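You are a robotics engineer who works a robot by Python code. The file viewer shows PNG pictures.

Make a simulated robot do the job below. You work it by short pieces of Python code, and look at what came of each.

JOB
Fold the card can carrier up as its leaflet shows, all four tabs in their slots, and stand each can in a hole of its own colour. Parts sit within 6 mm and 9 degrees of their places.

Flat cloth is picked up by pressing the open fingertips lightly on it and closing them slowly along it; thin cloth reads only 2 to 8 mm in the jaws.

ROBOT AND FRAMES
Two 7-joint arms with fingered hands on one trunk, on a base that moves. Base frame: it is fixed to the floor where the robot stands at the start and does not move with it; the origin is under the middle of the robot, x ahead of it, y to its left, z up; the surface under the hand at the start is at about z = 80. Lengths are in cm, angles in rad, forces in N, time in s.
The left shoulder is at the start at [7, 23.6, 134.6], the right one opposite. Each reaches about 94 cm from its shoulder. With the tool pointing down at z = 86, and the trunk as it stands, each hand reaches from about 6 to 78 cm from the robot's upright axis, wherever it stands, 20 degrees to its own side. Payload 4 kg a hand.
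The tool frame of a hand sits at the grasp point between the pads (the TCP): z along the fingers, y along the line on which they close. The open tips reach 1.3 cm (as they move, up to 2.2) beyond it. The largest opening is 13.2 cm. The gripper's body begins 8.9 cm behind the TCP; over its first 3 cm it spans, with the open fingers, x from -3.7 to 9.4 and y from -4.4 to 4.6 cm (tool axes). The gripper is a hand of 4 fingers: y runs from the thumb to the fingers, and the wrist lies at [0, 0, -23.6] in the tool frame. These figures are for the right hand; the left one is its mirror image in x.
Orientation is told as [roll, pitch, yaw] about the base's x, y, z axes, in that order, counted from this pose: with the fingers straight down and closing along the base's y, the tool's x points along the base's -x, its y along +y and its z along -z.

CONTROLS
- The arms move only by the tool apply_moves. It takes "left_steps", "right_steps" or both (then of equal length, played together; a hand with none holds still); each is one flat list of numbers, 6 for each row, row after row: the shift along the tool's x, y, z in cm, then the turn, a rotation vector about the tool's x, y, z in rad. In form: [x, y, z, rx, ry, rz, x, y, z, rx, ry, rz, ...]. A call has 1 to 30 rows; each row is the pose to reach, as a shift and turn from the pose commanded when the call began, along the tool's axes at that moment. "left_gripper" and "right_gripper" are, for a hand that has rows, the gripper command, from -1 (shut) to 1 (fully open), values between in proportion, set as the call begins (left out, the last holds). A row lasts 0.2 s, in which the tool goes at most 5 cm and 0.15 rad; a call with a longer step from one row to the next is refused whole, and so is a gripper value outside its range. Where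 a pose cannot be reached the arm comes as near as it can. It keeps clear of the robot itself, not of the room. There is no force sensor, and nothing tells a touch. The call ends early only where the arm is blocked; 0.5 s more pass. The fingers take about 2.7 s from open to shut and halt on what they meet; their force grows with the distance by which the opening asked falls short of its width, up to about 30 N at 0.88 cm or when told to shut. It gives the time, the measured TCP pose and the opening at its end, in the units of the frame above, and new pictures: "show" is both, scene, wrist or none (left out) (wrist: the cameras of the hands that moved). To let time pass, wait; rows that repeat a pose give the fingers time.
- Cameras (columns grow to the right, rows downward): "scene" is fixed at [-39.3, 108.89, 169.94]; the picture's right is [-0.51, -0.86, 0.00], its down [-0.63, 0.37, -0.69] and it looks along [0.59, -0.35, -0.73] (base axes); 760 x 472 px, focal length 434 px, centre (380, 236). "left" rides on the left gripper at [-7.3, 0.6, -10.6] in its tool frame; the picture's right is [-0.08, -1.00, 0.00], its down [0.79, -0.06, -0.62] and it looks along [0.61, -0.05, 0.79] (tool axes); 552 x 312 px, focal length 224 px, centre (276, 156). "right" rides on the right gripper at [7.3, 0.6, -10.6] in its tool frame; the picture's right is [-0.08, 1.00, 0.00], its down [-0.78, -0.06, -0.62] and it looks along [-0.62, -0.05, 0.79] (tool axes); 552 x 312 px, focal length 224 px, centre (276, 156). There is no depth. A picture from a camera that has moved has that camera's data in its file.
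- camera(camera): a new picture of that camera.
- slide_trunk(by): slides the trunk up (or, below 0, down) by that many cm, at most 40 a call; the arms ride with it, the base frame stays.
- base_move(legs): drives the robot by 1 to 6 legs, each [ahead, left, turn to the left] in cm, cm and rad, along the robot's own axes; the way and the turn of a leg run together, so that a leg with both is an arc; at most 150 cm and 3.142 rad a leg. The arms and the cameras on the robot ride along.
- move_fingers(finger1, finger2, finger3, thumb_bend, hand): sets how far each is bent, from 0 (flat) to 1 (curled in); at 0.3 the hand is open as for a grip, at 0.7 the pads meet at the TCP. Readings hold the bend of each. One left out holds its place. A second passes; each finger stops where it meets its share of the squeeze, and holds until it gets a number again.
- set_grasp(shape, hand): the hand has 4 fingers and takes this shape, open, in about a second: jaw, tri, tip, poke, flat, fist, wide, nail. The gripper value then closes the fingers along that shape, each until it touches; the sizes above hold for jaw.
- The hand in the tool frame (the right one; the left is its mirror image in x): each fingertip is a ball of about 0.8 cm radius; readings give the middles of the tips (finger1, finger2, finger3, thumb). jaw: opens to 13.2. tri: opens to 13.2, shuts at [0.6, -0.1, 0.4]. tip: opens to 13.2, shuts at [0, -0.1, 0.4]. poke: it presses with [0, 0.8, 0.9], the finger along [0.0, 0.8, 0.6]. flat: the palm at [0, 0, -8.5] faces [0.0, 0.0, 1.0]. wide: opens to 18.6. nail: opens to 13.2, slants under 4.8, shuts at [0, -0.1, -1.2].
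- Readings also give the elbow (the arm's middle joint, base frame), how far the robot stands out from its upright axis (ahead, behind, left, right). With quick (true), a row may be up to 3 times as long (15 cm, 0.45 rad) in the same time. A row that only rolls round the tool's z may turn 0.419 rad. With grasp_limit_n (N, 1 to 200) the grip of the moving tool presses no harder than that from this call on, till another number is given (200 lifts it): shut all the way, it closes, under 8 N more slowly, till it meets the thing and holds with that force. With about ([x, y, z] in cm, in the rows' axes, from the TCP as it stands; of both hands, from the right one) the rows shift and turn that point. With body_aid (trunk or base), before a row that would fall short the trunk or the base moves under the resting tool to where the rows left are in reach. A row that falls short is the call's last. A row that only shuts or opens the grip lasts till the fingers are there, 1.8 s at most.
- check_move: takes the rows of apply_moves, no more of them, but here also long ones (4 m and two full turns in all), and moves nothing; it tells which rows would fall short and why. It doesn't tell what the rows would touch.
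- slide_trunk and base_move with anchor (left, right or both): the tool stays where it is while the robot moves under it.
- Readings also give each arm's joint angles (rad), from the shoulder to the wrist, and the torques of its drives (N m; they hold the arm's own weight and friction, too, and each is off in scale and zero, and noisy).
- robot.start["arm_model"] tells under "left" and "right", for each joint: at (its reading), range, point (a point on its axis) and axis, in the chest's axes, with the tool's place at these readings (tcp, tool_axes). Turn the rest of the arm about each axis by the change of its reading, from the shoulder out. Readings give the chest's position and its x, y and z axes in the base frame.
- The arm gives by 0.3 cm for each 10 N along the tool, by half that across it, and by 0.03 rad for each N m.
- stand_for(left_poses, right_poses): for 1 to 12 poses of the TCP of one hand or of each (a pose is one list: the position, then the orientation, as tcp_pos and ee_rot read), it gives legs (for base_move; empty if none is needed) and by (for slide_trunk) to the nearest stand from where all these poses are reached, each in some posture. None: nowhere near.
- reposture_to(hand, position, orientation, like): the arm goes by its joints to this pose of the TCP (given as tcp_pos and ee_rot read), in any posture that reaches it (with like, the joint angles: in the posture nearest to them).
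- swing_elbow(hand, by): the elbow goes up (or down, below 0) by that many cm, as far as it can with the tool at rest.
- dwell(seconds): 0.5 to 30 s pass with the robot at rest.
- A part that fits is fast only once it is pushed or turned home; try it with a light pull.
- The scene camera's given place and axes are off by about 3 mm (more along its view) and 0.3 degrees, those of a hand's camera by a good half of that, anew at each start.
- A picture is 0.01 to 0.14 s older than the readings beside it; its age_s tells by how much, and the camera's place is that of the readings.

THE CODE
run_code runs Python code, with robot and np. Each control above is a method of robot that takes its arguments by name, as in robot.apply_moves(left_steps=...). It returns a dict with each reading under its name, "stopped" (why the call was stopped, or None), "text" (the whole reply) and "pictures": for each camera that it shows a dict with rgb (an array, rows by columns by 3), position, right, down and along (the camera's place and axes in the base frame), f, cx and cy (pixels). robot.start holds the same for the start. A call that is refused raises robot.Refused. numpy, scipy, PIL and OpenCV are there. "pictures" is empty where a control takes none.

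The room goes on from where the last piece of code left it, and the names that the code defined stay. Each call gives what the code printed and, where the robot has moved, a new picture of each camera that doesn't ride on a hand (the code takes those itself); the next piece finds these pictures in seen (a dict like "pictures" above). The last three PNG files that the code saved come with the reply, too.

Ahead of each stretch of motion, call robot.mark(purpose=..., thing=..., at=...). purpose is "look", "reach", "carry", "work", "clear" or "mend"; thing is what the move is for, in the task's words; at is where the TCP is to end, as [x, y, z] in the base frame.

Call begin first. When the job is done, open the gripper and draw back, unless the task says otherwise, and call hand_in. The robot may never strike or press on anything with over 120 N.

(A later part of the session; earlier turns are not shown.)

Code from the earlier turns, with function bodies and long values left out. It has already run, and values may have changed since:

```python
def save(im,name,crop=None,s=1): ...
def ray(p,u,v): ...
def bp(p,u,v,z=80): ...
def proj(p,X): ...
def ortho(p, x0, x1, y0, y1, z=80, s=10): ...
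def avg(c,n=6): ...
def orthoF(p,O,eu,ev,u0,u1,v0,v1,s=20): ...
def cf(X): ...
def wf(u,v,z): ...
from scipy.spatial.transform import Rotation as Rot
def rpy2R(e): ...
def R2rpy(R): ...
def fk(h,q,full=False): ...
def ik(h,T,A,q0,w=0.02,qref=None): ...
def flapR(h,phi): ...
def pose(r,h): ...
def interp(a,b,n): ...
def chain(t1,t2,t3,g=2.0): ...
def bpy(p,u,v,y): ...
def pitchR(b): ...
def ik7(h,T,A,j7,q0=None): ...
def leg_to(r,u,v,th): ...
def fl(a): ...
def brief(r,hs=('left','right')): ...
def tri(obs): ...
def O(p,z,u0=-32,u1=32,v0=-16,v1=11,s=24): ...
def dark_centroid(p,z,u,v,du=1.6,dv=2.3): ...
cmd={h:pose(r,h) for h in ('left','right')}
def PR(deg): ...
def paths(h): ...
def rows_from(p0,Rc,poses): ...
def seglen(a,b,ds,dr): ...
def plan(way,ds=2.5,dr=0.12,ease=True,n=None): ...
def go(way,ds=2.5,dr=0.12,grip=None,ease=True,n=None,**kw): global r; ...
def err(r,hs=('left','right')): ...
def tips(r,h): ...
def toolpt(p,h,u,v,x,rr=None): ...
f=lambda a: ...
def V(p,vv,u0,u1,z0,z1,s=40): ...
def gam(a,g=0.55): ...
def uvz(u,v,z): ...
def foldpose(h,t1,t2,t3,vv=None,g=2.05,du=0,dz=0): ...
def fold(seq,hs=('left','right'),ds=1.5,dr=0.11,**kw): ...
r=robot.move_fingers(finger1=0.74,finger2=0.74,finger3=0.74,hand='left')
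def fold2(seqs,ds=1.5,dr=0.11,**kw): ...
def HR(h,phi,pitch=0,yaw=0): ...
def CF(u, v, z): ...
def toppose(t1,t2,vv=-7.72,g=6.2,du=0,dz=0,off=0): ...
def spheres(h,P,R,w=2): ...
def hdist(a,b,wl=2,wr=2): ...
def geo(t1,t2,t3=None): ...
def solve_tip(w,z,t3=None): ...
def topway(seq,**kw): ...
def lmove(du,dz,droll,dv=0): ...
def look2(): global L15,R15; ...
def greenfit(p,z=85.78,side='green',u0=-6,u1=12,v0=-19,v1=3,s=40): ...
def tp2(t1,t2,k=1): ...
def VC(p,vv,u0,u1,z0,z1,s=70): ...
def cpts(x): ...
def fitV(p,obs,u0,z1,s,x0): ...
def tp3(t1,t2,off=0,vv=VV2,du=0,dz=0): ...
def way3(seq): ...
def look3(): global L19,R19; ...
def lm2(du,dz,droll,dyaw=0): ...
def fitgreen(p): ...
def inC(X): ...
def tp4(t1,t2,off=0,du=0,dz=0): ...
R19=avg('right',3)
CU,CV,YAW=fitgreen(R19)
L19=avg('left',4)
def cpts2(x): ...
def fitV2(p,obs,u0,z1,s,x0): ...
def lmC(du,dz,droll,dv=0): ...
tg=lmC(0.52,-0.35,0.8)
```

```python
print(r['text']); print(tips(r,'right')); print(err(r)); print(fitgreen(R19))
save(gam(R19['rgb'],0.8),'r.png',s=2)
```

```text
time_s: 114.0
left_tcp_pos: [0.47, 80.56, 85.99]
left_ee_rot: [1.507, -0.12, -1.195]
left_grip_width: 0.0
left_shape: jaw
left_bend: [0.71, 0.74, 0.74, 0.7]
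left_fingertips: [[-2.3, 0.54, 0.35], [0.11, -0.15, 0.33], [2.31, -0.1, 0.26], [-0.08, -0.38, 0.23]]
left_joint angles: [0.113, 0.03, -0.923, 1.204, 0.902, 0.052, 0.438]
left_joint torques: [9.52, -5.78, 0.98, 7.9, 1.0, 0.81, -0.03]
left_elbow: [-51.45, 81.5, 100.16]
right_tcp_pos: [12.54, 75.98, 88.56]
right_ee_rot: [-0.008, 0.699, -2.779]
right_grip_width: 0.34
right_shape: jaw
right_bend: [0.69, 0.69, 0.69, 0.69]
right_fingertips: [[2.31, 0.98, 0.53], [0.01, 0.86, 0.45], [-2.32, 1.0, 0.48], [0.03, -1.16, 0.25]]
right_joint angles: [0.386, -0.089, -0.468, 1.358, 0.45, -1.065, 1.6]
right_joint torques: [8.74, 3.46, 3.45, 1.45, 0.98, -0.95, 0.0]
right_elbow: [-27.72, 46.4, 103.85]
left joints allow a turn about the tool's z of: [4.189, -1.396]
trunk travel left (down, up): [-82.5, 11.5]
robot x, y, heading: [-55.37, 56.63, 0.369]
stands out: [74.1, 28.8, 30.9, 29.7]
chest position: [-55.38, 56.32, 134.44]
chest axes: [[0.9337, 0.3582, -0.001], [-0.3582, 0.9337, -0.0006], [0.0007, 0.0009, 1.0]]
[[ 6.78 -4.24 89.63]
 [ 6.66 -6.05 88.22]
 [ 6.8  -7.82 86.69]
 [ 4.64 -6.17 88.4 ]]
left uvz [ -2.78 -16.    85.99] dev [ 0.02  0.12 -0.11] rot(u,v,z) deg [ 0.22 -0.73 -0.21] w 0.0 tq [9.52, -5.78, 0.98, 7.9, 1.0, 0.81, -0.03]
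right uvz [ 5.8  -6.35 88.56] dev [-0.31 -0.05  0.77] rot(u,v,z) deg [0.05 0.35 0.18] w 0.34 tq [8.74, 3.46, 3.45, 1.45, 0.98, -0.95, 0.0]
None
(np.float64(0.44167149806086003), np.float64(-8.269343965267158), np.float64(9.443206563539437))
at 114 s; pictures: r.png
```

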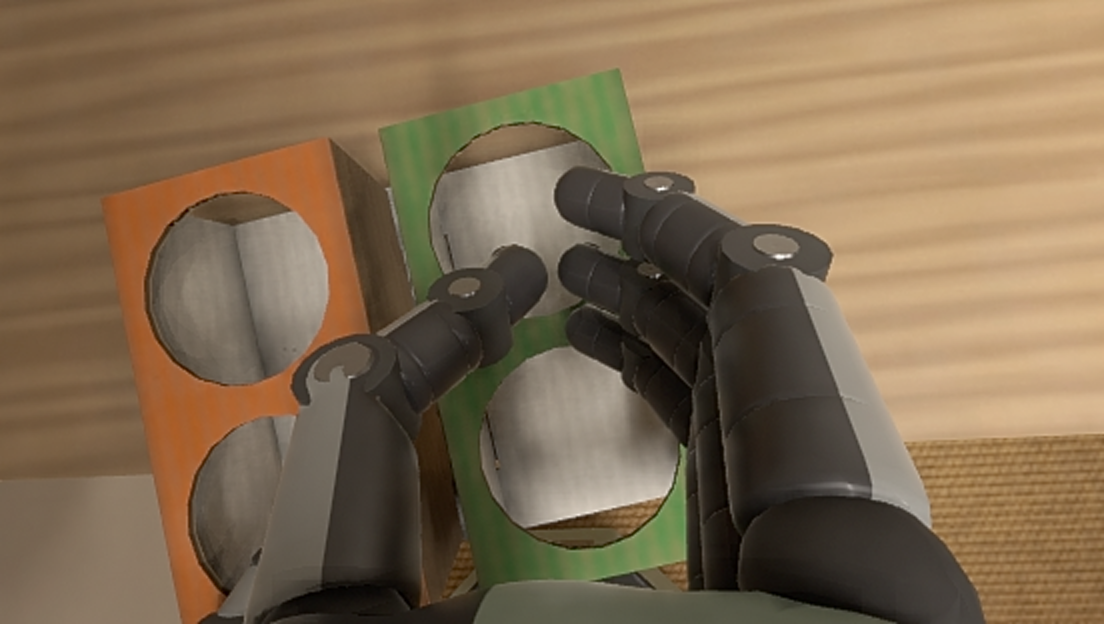

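```python
CU,CV,YAW=fitgreen(R19)
aC=CF(1,0,0)-CF(0,0,0)
t1=lmC(0.0,0.17,-1.5); t2=lmC(0.3,0.17,-1.5)
pr,Rr=cmd['right']
robot.mark(purpose='work',thing='can carrier: left tabs over their slots',at=[float(x) for x in t2[0]])
L_=[t1,(0.5*(t1[0]+t2[0]),t1[1]),t2,t2]; R_=[(pr,Rr),(pr-0.25*aC,Rr),(pr-0.5*aC,Rr),(pr-0.5*aC,Rr)]
r=robot.apply_moves(left_steps=rows_from(*cmd['left'],L_[:3]),right_steps=rows_from(*cmd['right'],R_[:3]))
cmd['left']=t2; cmd['right']=R_[2]
print(r['stopped']); err(r); print(r['right_fingertips'],r['left_fingertips']); look3(); print(fitgreen(R19))
```

```text
None
left uvz [ -2.47 -16.11  86.24] dev [ 0.03 -0.05 -0.03] rot(u,v,z) deg [ 0.27 -0.33 -0.17] w 0.0 tq [9.83, -6.82, 0.46, 8.7, 0.9, 1.53, 0.07]
right uvz [ 5.53 -6.35 88.83] dev [-0.1   0.03  1.04] rot(u,v,z) deg [0.16 0.   0.12] w 0.32 tq [6.11, 1.09, 1.51, 0.58, 0.23, -1.44, 0.17]
[[2.31, 0.98, 0.53], [0.01, 0.86, 0.45], [-2.3, 1.18, 0.61], [0.03, -1.16, 0.25]] [[-2.34, 0.4, 0.48], [0.11, -0.15, 0.33], [2.32, -0.01, 0.37], [-0.08, -0.38, 0.23]]
(np.float64(0.6494811782408645), np.float64(-8.310415292393152), np.float64(9.45277608404272))
at 116 s; pictures: scene, o.png, o2.png
```

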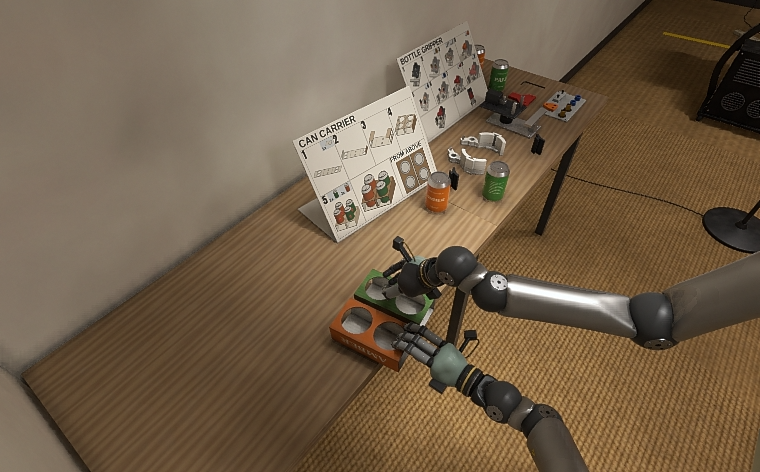

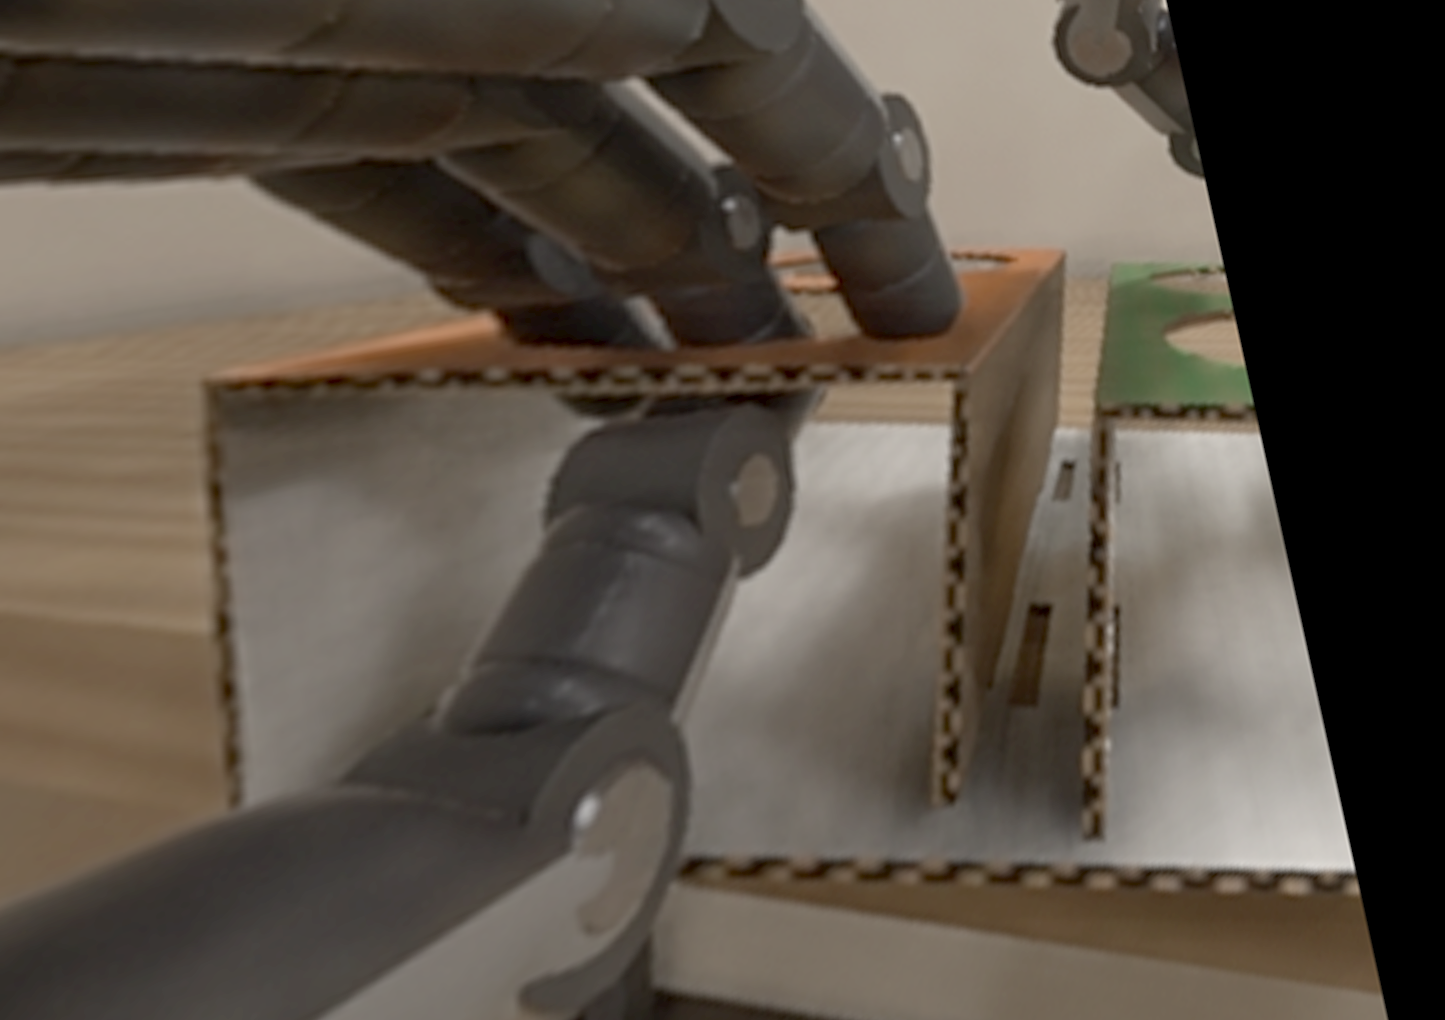

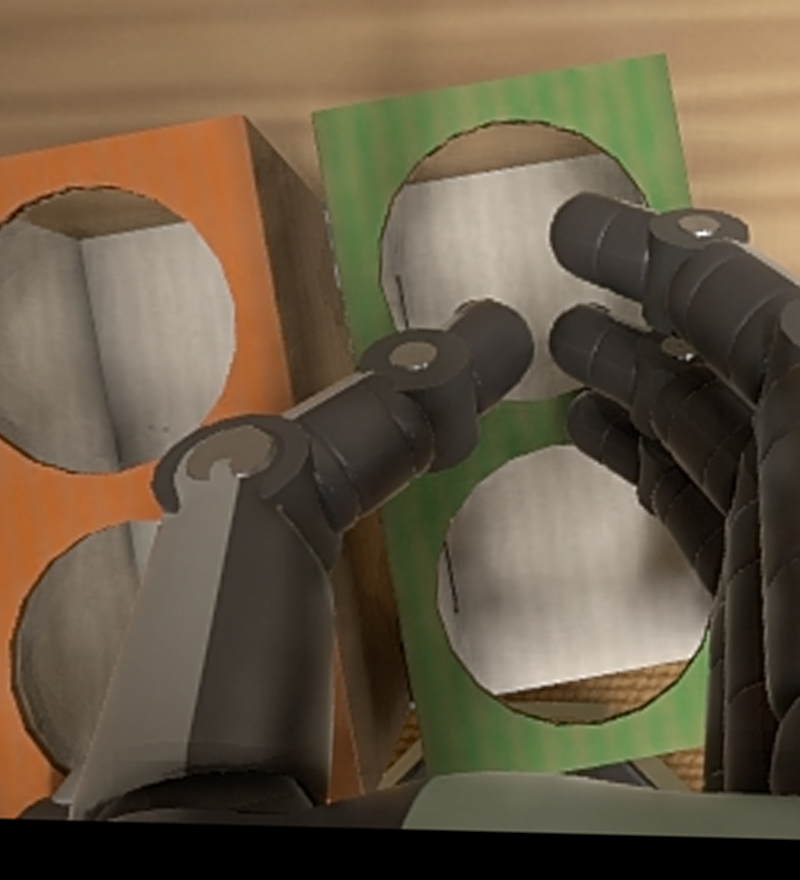

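```python
def both(du,dz,droll,rdu,rdz=0,n=3):
    global r
    a=CF(1,0,0)-CF(0,0,0); pr,Rr=cmd['right']
    L_=[lmC(du*k/n,dz*k/n,droll*k/n) for k in range(1,n+1)]
    R_=[(pr+(rdu*a+np.array([0,0,rdz]))*k/n,Rr) for k in range(1,n+1)]
    r=robot.apply_moves(left_steps=rows_from(*cmd['left'],L_),right_steps=rows_from(*cmd['right'],R_))
    cmd['left']=L_[-1]; cmd['right']=R_[-1]
    print(r['stopped']); err(r); print(r['right_fingertips'],r['left_fingertips'])
robot.mark(purpose='work',thing='can carrier: left tabs over their slots',at=[float(x) for x in lmC(0.2,0.05,-2.5)[0]])
both(0.2,0.05,-2.5,-0.4)
look3(); print(fitgreen(R19))
```

```text
None
left uvz [ -2.37 -15.82  86.41] dev [-0.07  0.21  0.09] rot(u,v,z) deg [ 0.29 -0.27 -0.04] w 0.0 tq [10.28, -7.28, 0.84, 9.46, 0.91, 1.65, -0.04]
right uvz [ 5.32 -6.32 88.74] dev [0.08 0.14 0.95] rot(u,v,z) deg [ 0.39 -0.31  0.03] w 0.35 tq [5.9, -2.19, 0.2, 0.53, -0.32, -1.62, 0.29]
[[2.31, 0.98, 0.53], [0.01, 0.86, 0.45], [-2.29, 1.35, 0.71], [0.03, -1.16, 0.25]] [[-2.25, 0.48, 0.38], [0.11, -0.15, 0.33], [2.32, -0.01, 0.37], [-0.08, -0.38, 0.23]]
(np.float64(0.7412270266423073), np.float64(-8.376764986767142), np.float64(9.750568602676436))
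at 117 s; pictures: scene, o.png, o2.png
```

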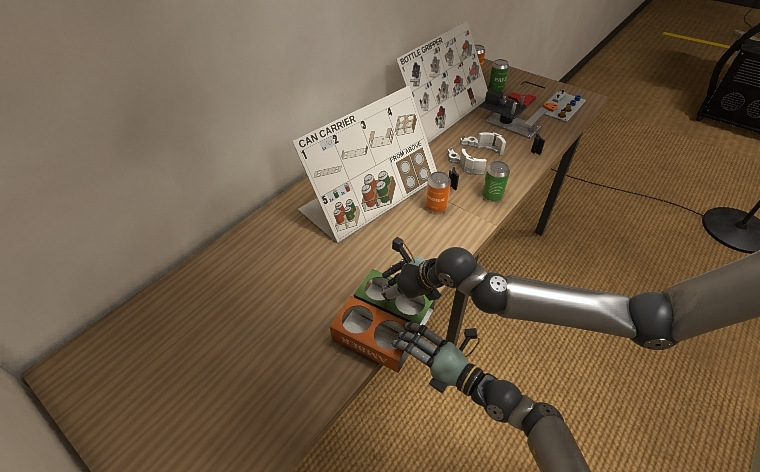

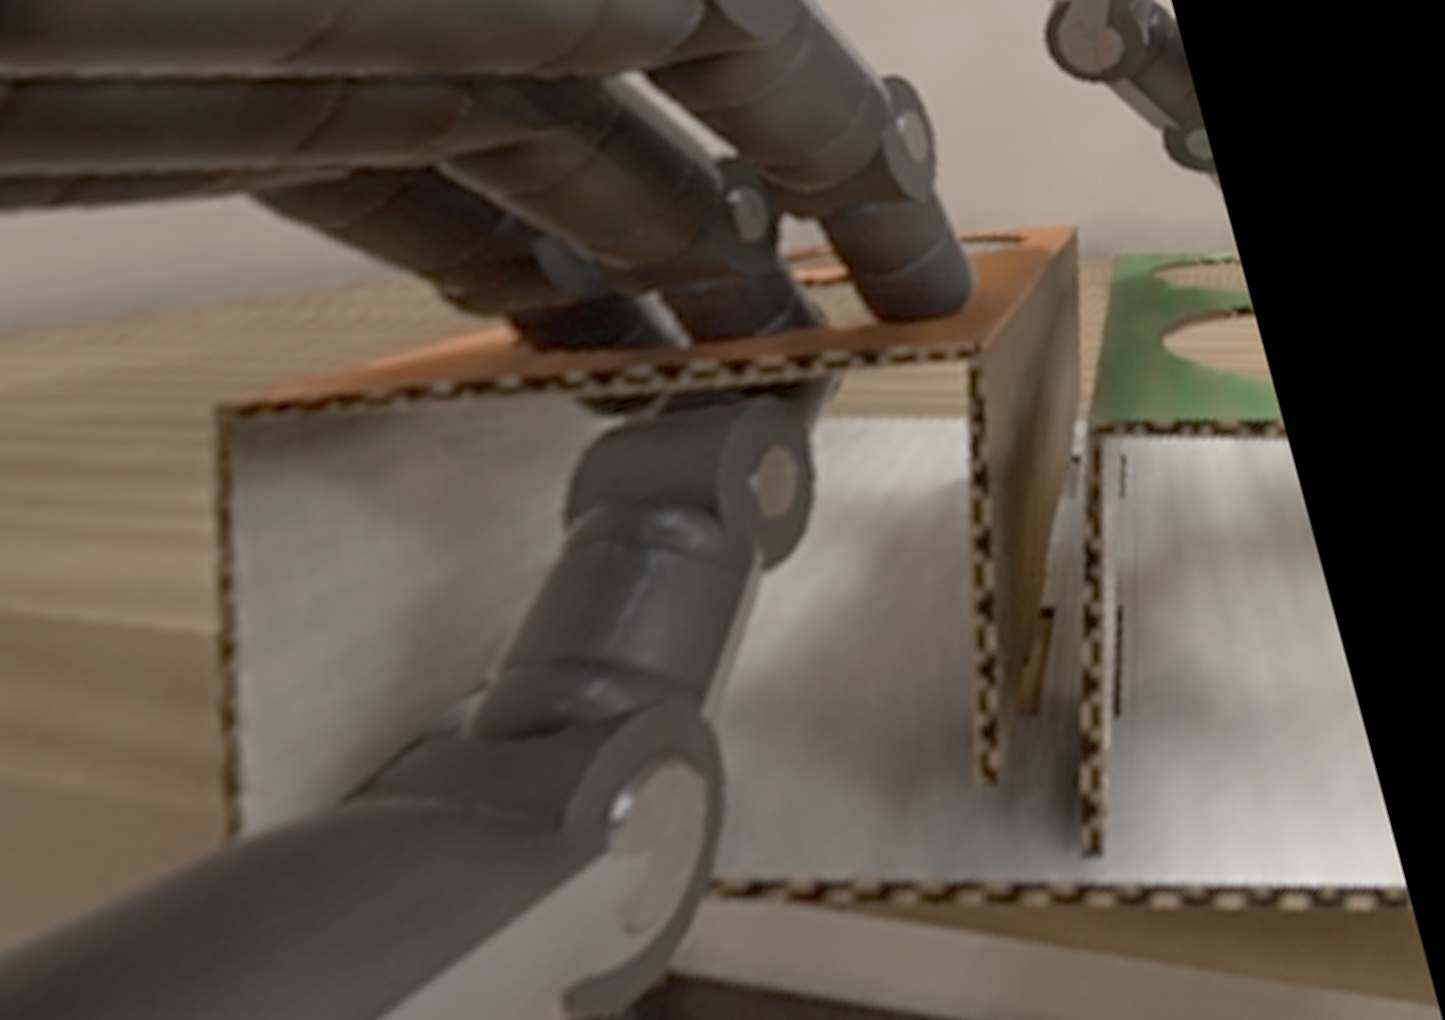

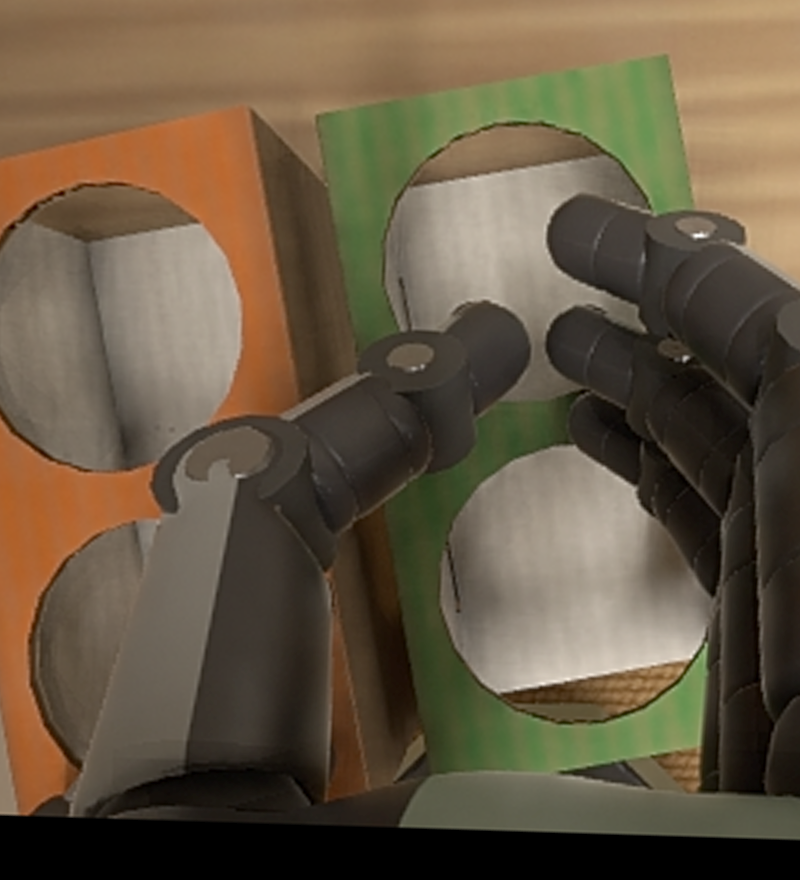

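```python
obs=dict(Bn=(224,412),Cn=(978,353),Cf=(1077,228),Tn=(989,783),Gb=(1091,856),Gt=(1097,430),Gtf=(1114,255),s1=(1027,716),s2=(1047,607),r1=(1121,716),r2=(1123,606))
x=fitV2(L19,obs,-12,90.5,85,[CU,CV,YAW,80.14,88,87,93.4,0.7,0.6])
save(gam(VC(L19,-8.62,-3,3,79.5,87.5,150),0.6),'o.png')
```

```text
[ 0.66 -8.13  9.82 79.95 86.96 87.24 93.93  0.76  0.51] tab tip w,z [0.73 0.74] flap dir 268.1356816511699 top dir 174.20239039421313
{'Bn': [1.4, -0.7], 'Cn': [-0.5, 0.4], 'Cf': [-0.5, -0.1], 'Tn': [0.7, 0.4], 'Gb': [0.9, 0.5], 'Gt': [-0.3, -1.4], 'Gtf': [-0.3, -0.6], 's1': [-0.9, 0.3], 's2': [-0.3, 0.4], 'r1': [-0.8, 0.3], 'r2': [0.1, 0.6]}
at 117 s; pictures: o.png
```

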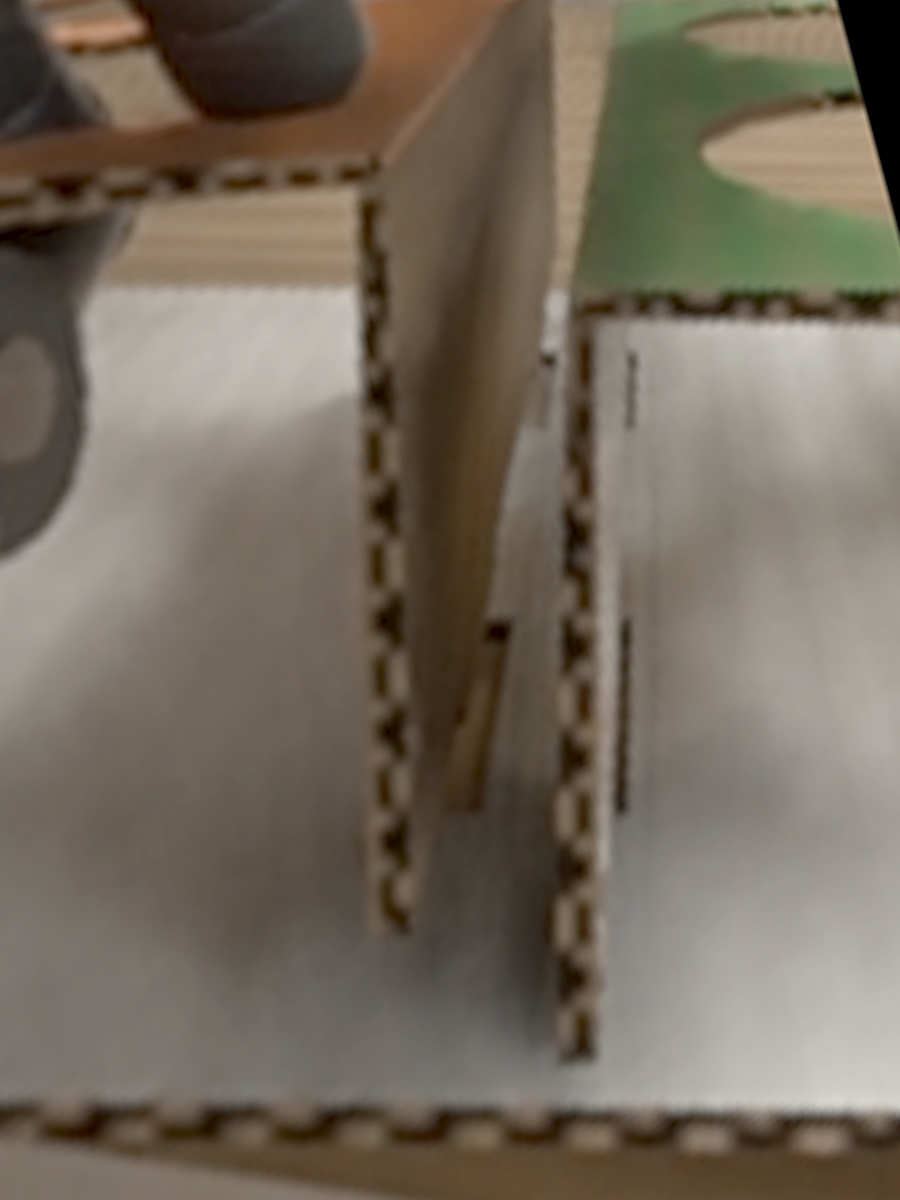

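```python
robot.mark(purpose='work',thing='can carrier: left tabs into their slots',at=[float(x) for x in lmC(0.38,-0.1,1.4)[0]])
go({'left':[lmC(0.38,-0.1,1.4)]},n=3); err(r); print(r['left_fingertips'])
look3(); print(fitgreen(R19))
```

```text
left uvz [ -1.99 -15.82  86.11] dev [-0.07  0.14 -0.11] rot(u,v,z) deg [ 0.39 -0.67 -0.23] w 0.0 tq [10.58, -8.06, -0.23, 9.88, 0.75, 1.84, -0.04]
right uvz [ 5.59 -6.4  88.67] dev [0.36 0.05 0.88] rot(u,v,z) deg [ 0.17 -0.31  0.03] w 0.35 tq [5.99, -3.33, -0.62, 1.57, -0.89, -1.53, 0.39]
[[-2.25, 0.48, 0.38], [0.11, -0.15, 0.33], [2.31, -0.13, 0.27], [-0.08, -0.38, 0.23]]
(np.float64(0.5850432132609236), np.float64(-8.2844327157548), np.float64(9.88188838578238))
at 118 s; pictures: scene, o.png, o2.png
```

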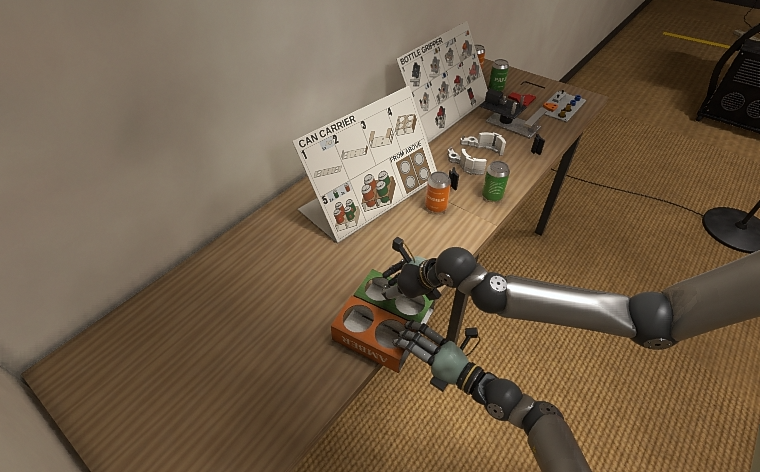

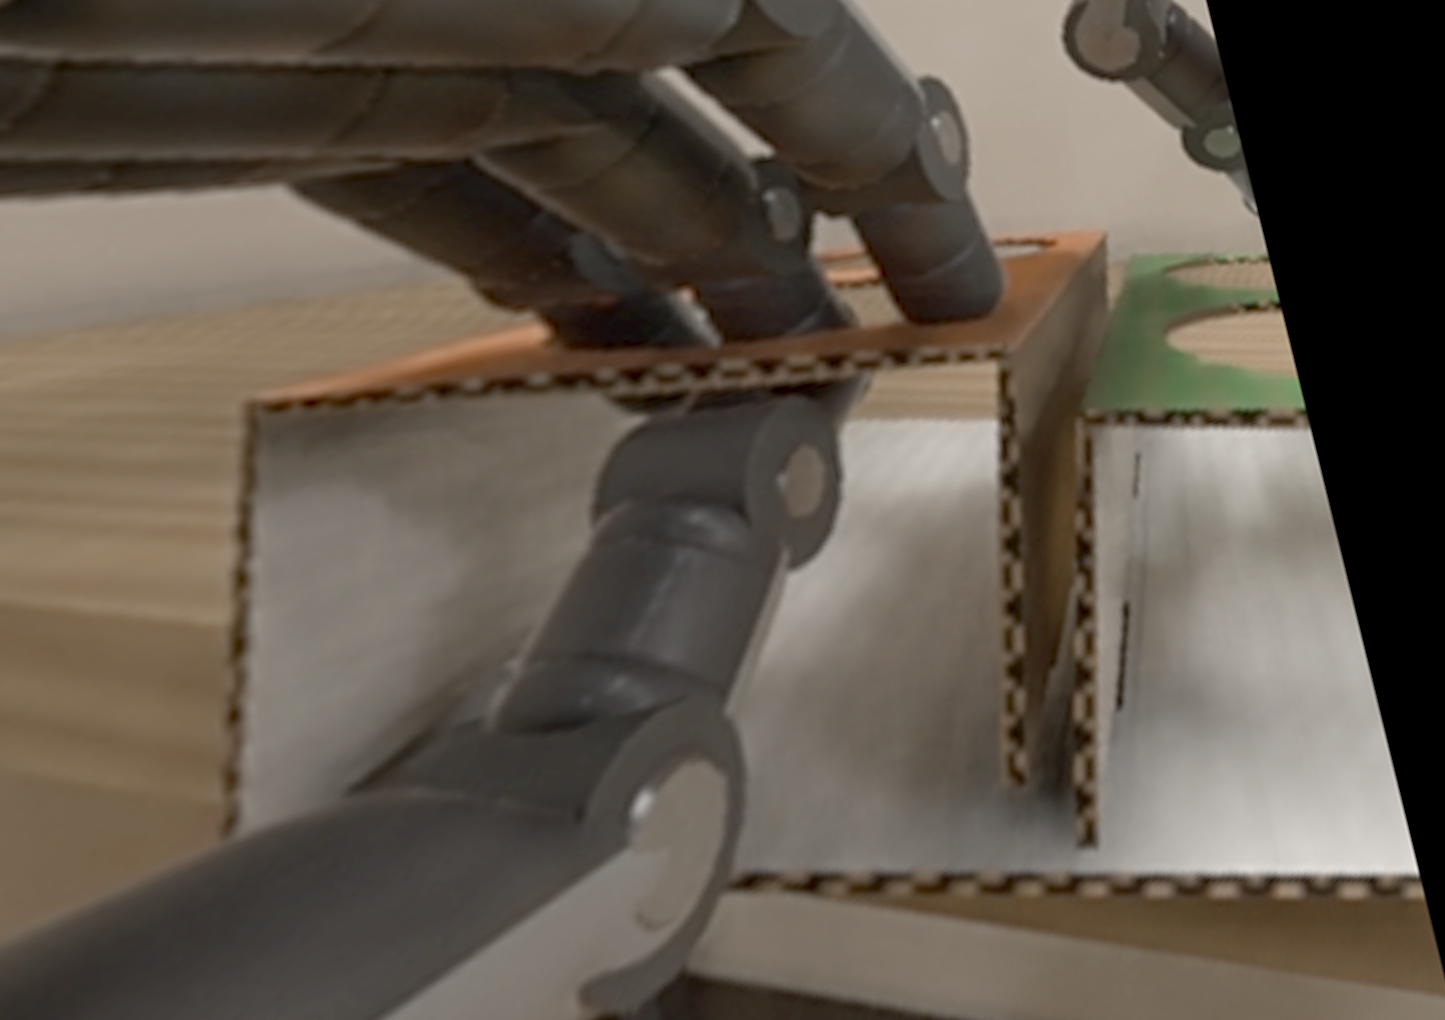

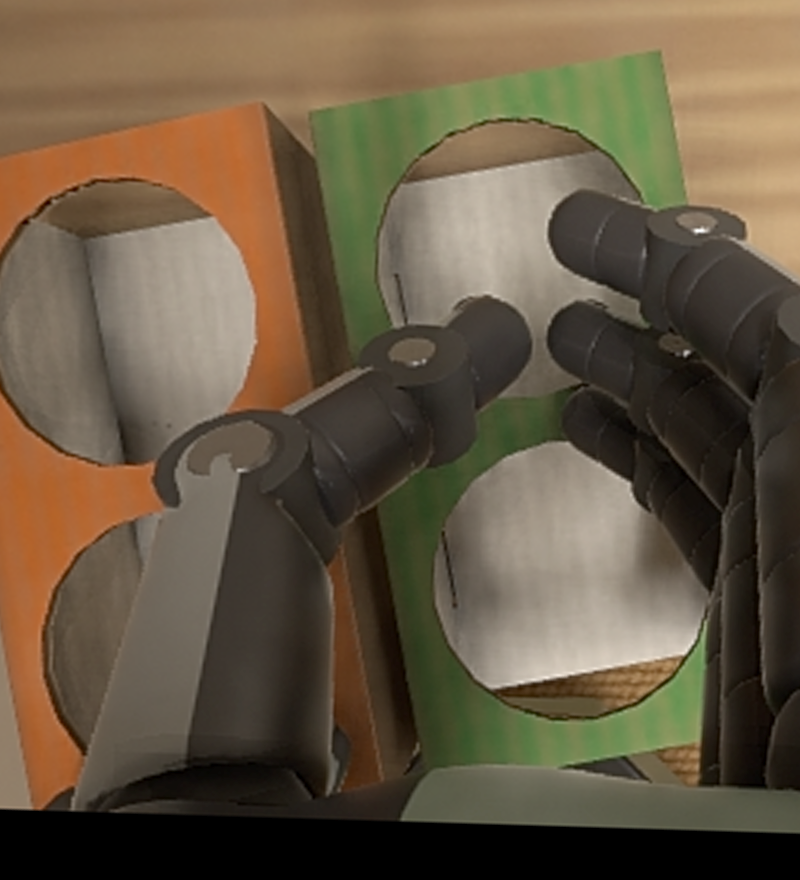

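```python
go({'left':[lmC(0.0,-0.25,1.6)]},n=3); err(r); print(r['left_fingertips'])
look3(); print(fitgreen(R19))
```

```text
left uvz [ -2.05 -15.82  86.06] dev [-0.12  0.15  0.09] rot(u,v,z) deg [ 0.35 -0.42 -0.05] w 0.0 tq [10.85, -7.38, 0.19, 9.72, 0.75, 1.76, -0.05]
right uvz [ 5.58 -6.32 88.69] dev [0.35 0.13 0.9 ] rot(u,v,z) deg [ 0.17 -0.26  0.07] w 0.38 tq [6.36, -4.72, -0.66, 2.87, -0.95, -1.32, 0.35]
[[-2.28, 0.49, 0.28], [0.11, -0.15, 0.33], [2.33, -0.33, 0.23], [-0.08, -0.38, 0.23]]
(np.float64(0.39729492117019194), np.float64(-8.55137900653286), np.float64(10.303605692747384))
at 119 s; pictures: scene, o.png, o2.png
```

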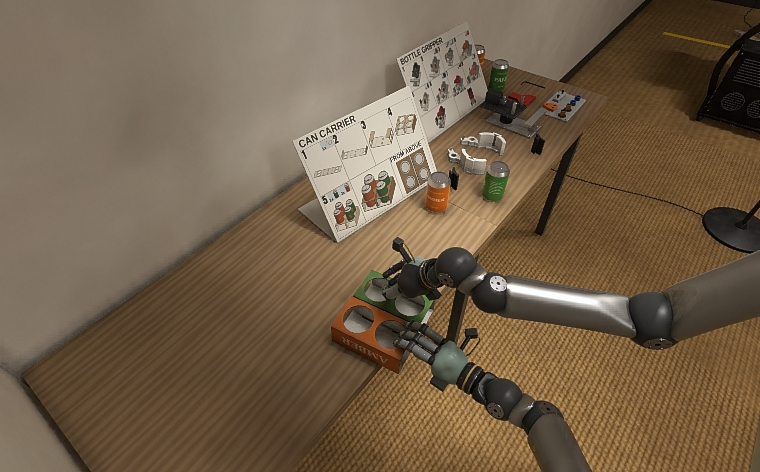

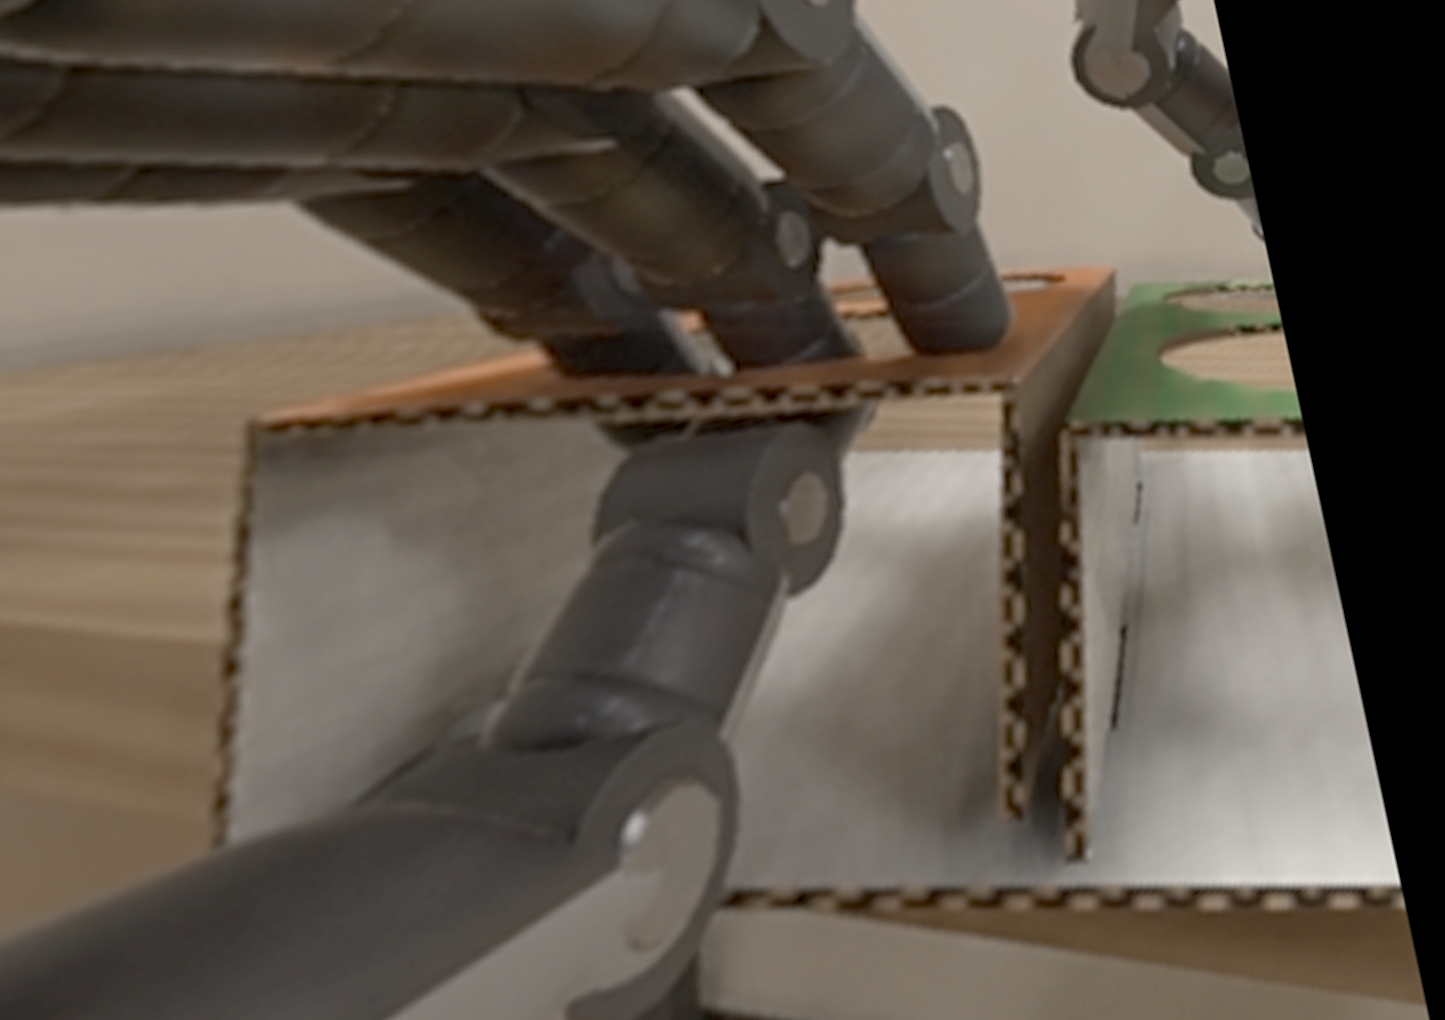

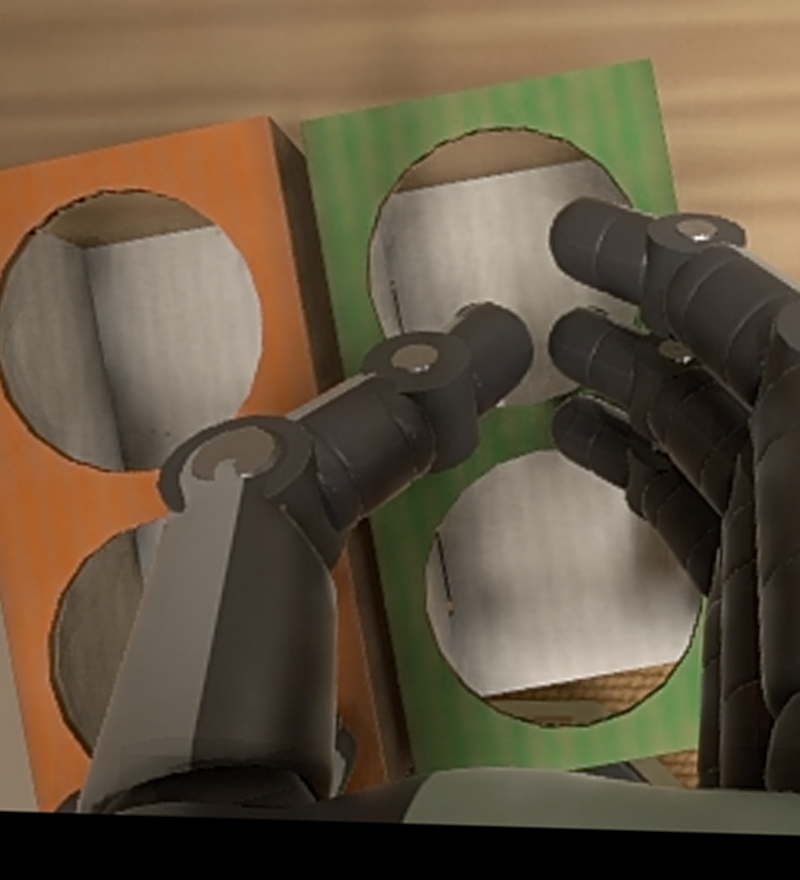

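```python
CU,CV,YAW=fitgreen(R19)
both(-0.3,0.0,0.0,0.4)
look3(); print(fitgreen(R19))
```

```text
None
left uvz [ -2.3  -15.87  86.02] dev [-0.08  0.15  0.05] rot(u,v,z) deg [ 0.35 -0.42 -0.17] w 0.0 tq [8.97, -6.03, 1.08, 8.37, 1.61, 1.35, -0.02]
right uvz [ 5.67 -6.27 88.49] dev [0.04 0.11 0.7 ] rot(u,v,z) deg [0.11 0.   0.06] w 0.3 tq [8.39, -1.26, 1.12, 2.73, -0.08, -0.83, 0.18]
[[2.31, 0.98, 0.53], [0.01, 0.86, 0.45], [-2.29, 0.78, 0.41], [0.03, -1.16, 0.25]] [[-2.28, 0.49, 0.28], [-0.03, -0.17, 0.25], [2.33, -0.33, 0.23], [-0.08, -0.38, 0.23]]
(np.float64(0.24579217863234137), np.float64(-8.61225260751914), np.float64(10.01666576282451))
at 121 s; pictures: scene, o.png, o2.png
```

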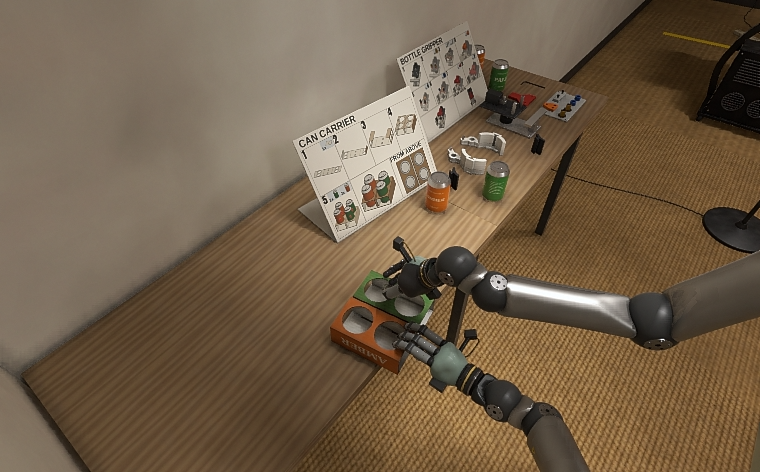

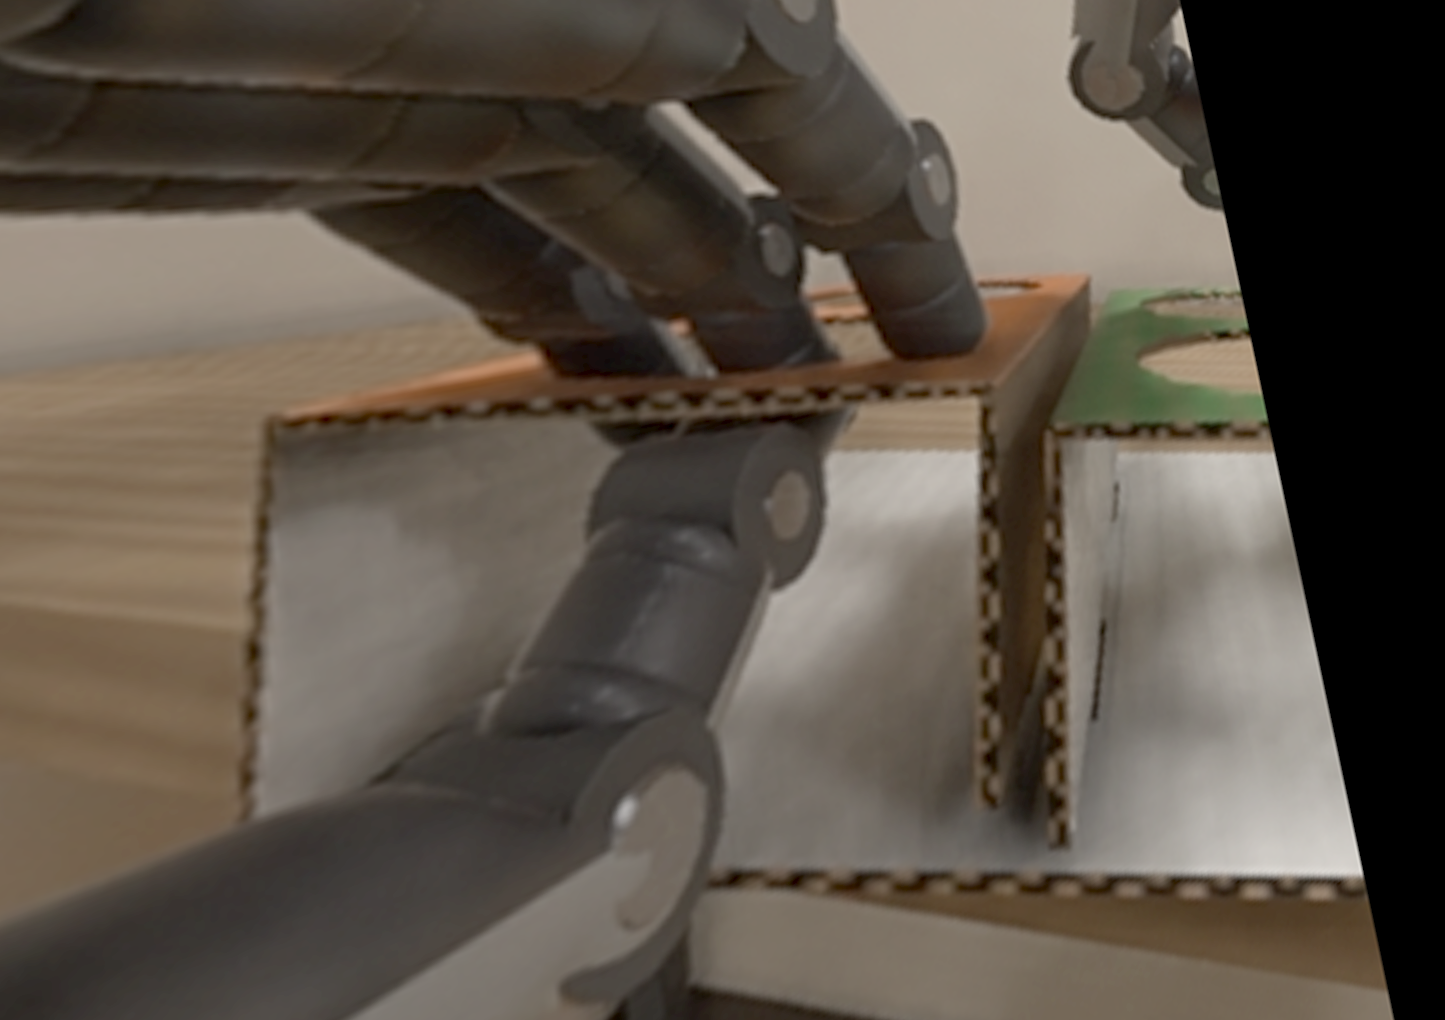

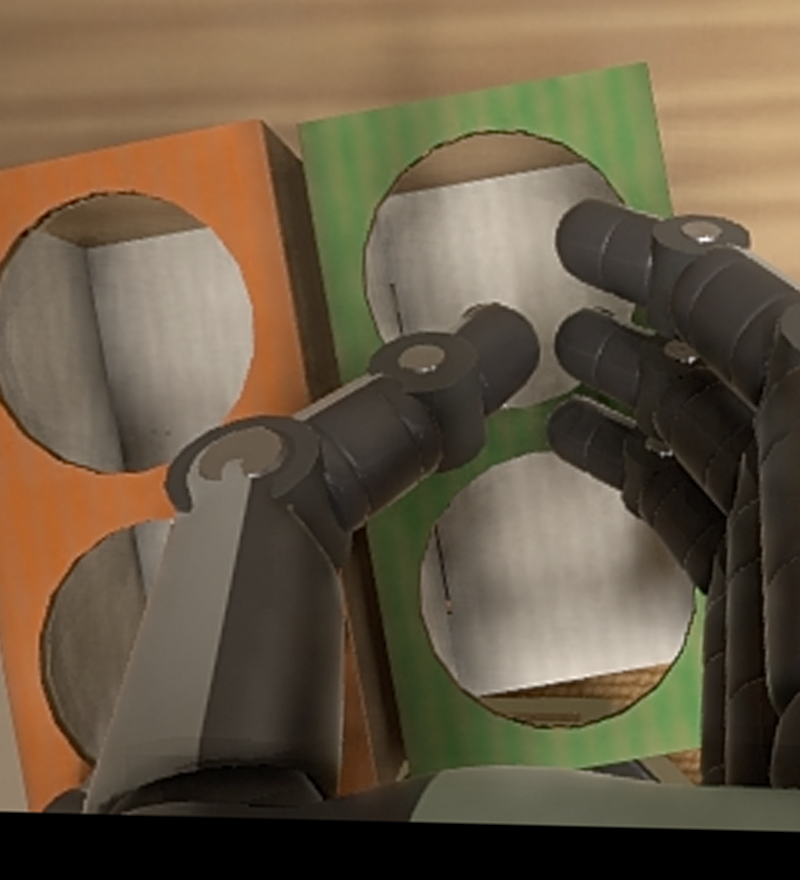

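```python
CU,CV,YAW=fitgreen(R19)
both(-0.22,0.0,0.0,0.3,n=2)
look3(); print(fitgreen(R19))
```

```text
None
left uvz [ -2.64 -15.97  86.03] dev [-0.2   0.09  0.06] rot(u,v,z) deg [ 0.34 -0.31 -0.17] w 0.0 tq [8.31, -5.15, 1.36, 8.2, 1.6, 1.01, 0.02]
right uvz [ 5.74 -6.4  88.58] dev [-0.18 -0.08  0.79] rot(u,v,z) deg [-0.01  0.26  0.11] w 0.3 tq [9.14, 1.2, 3.01, 3.2, 0.52, -0.57, 0.07]
[[2.31, 0.98, 0.53], [0.01, 0.86, 0.45], [-2.34, 0.61, 0.38], [0.03, -1.16, 0.25]] [[-2.28, 0.49, 0.28], [-0.03, -0.17, 0.25], [2.35, -0.18, 0.26], [-0.08, -0.38, 0.23]]
(np.float64(0.18000247703419792), np.float64(-8.531812101902423), np.float64(10.069701421122446))
at 122 s; pictures: scene, o.png, o2.png
```

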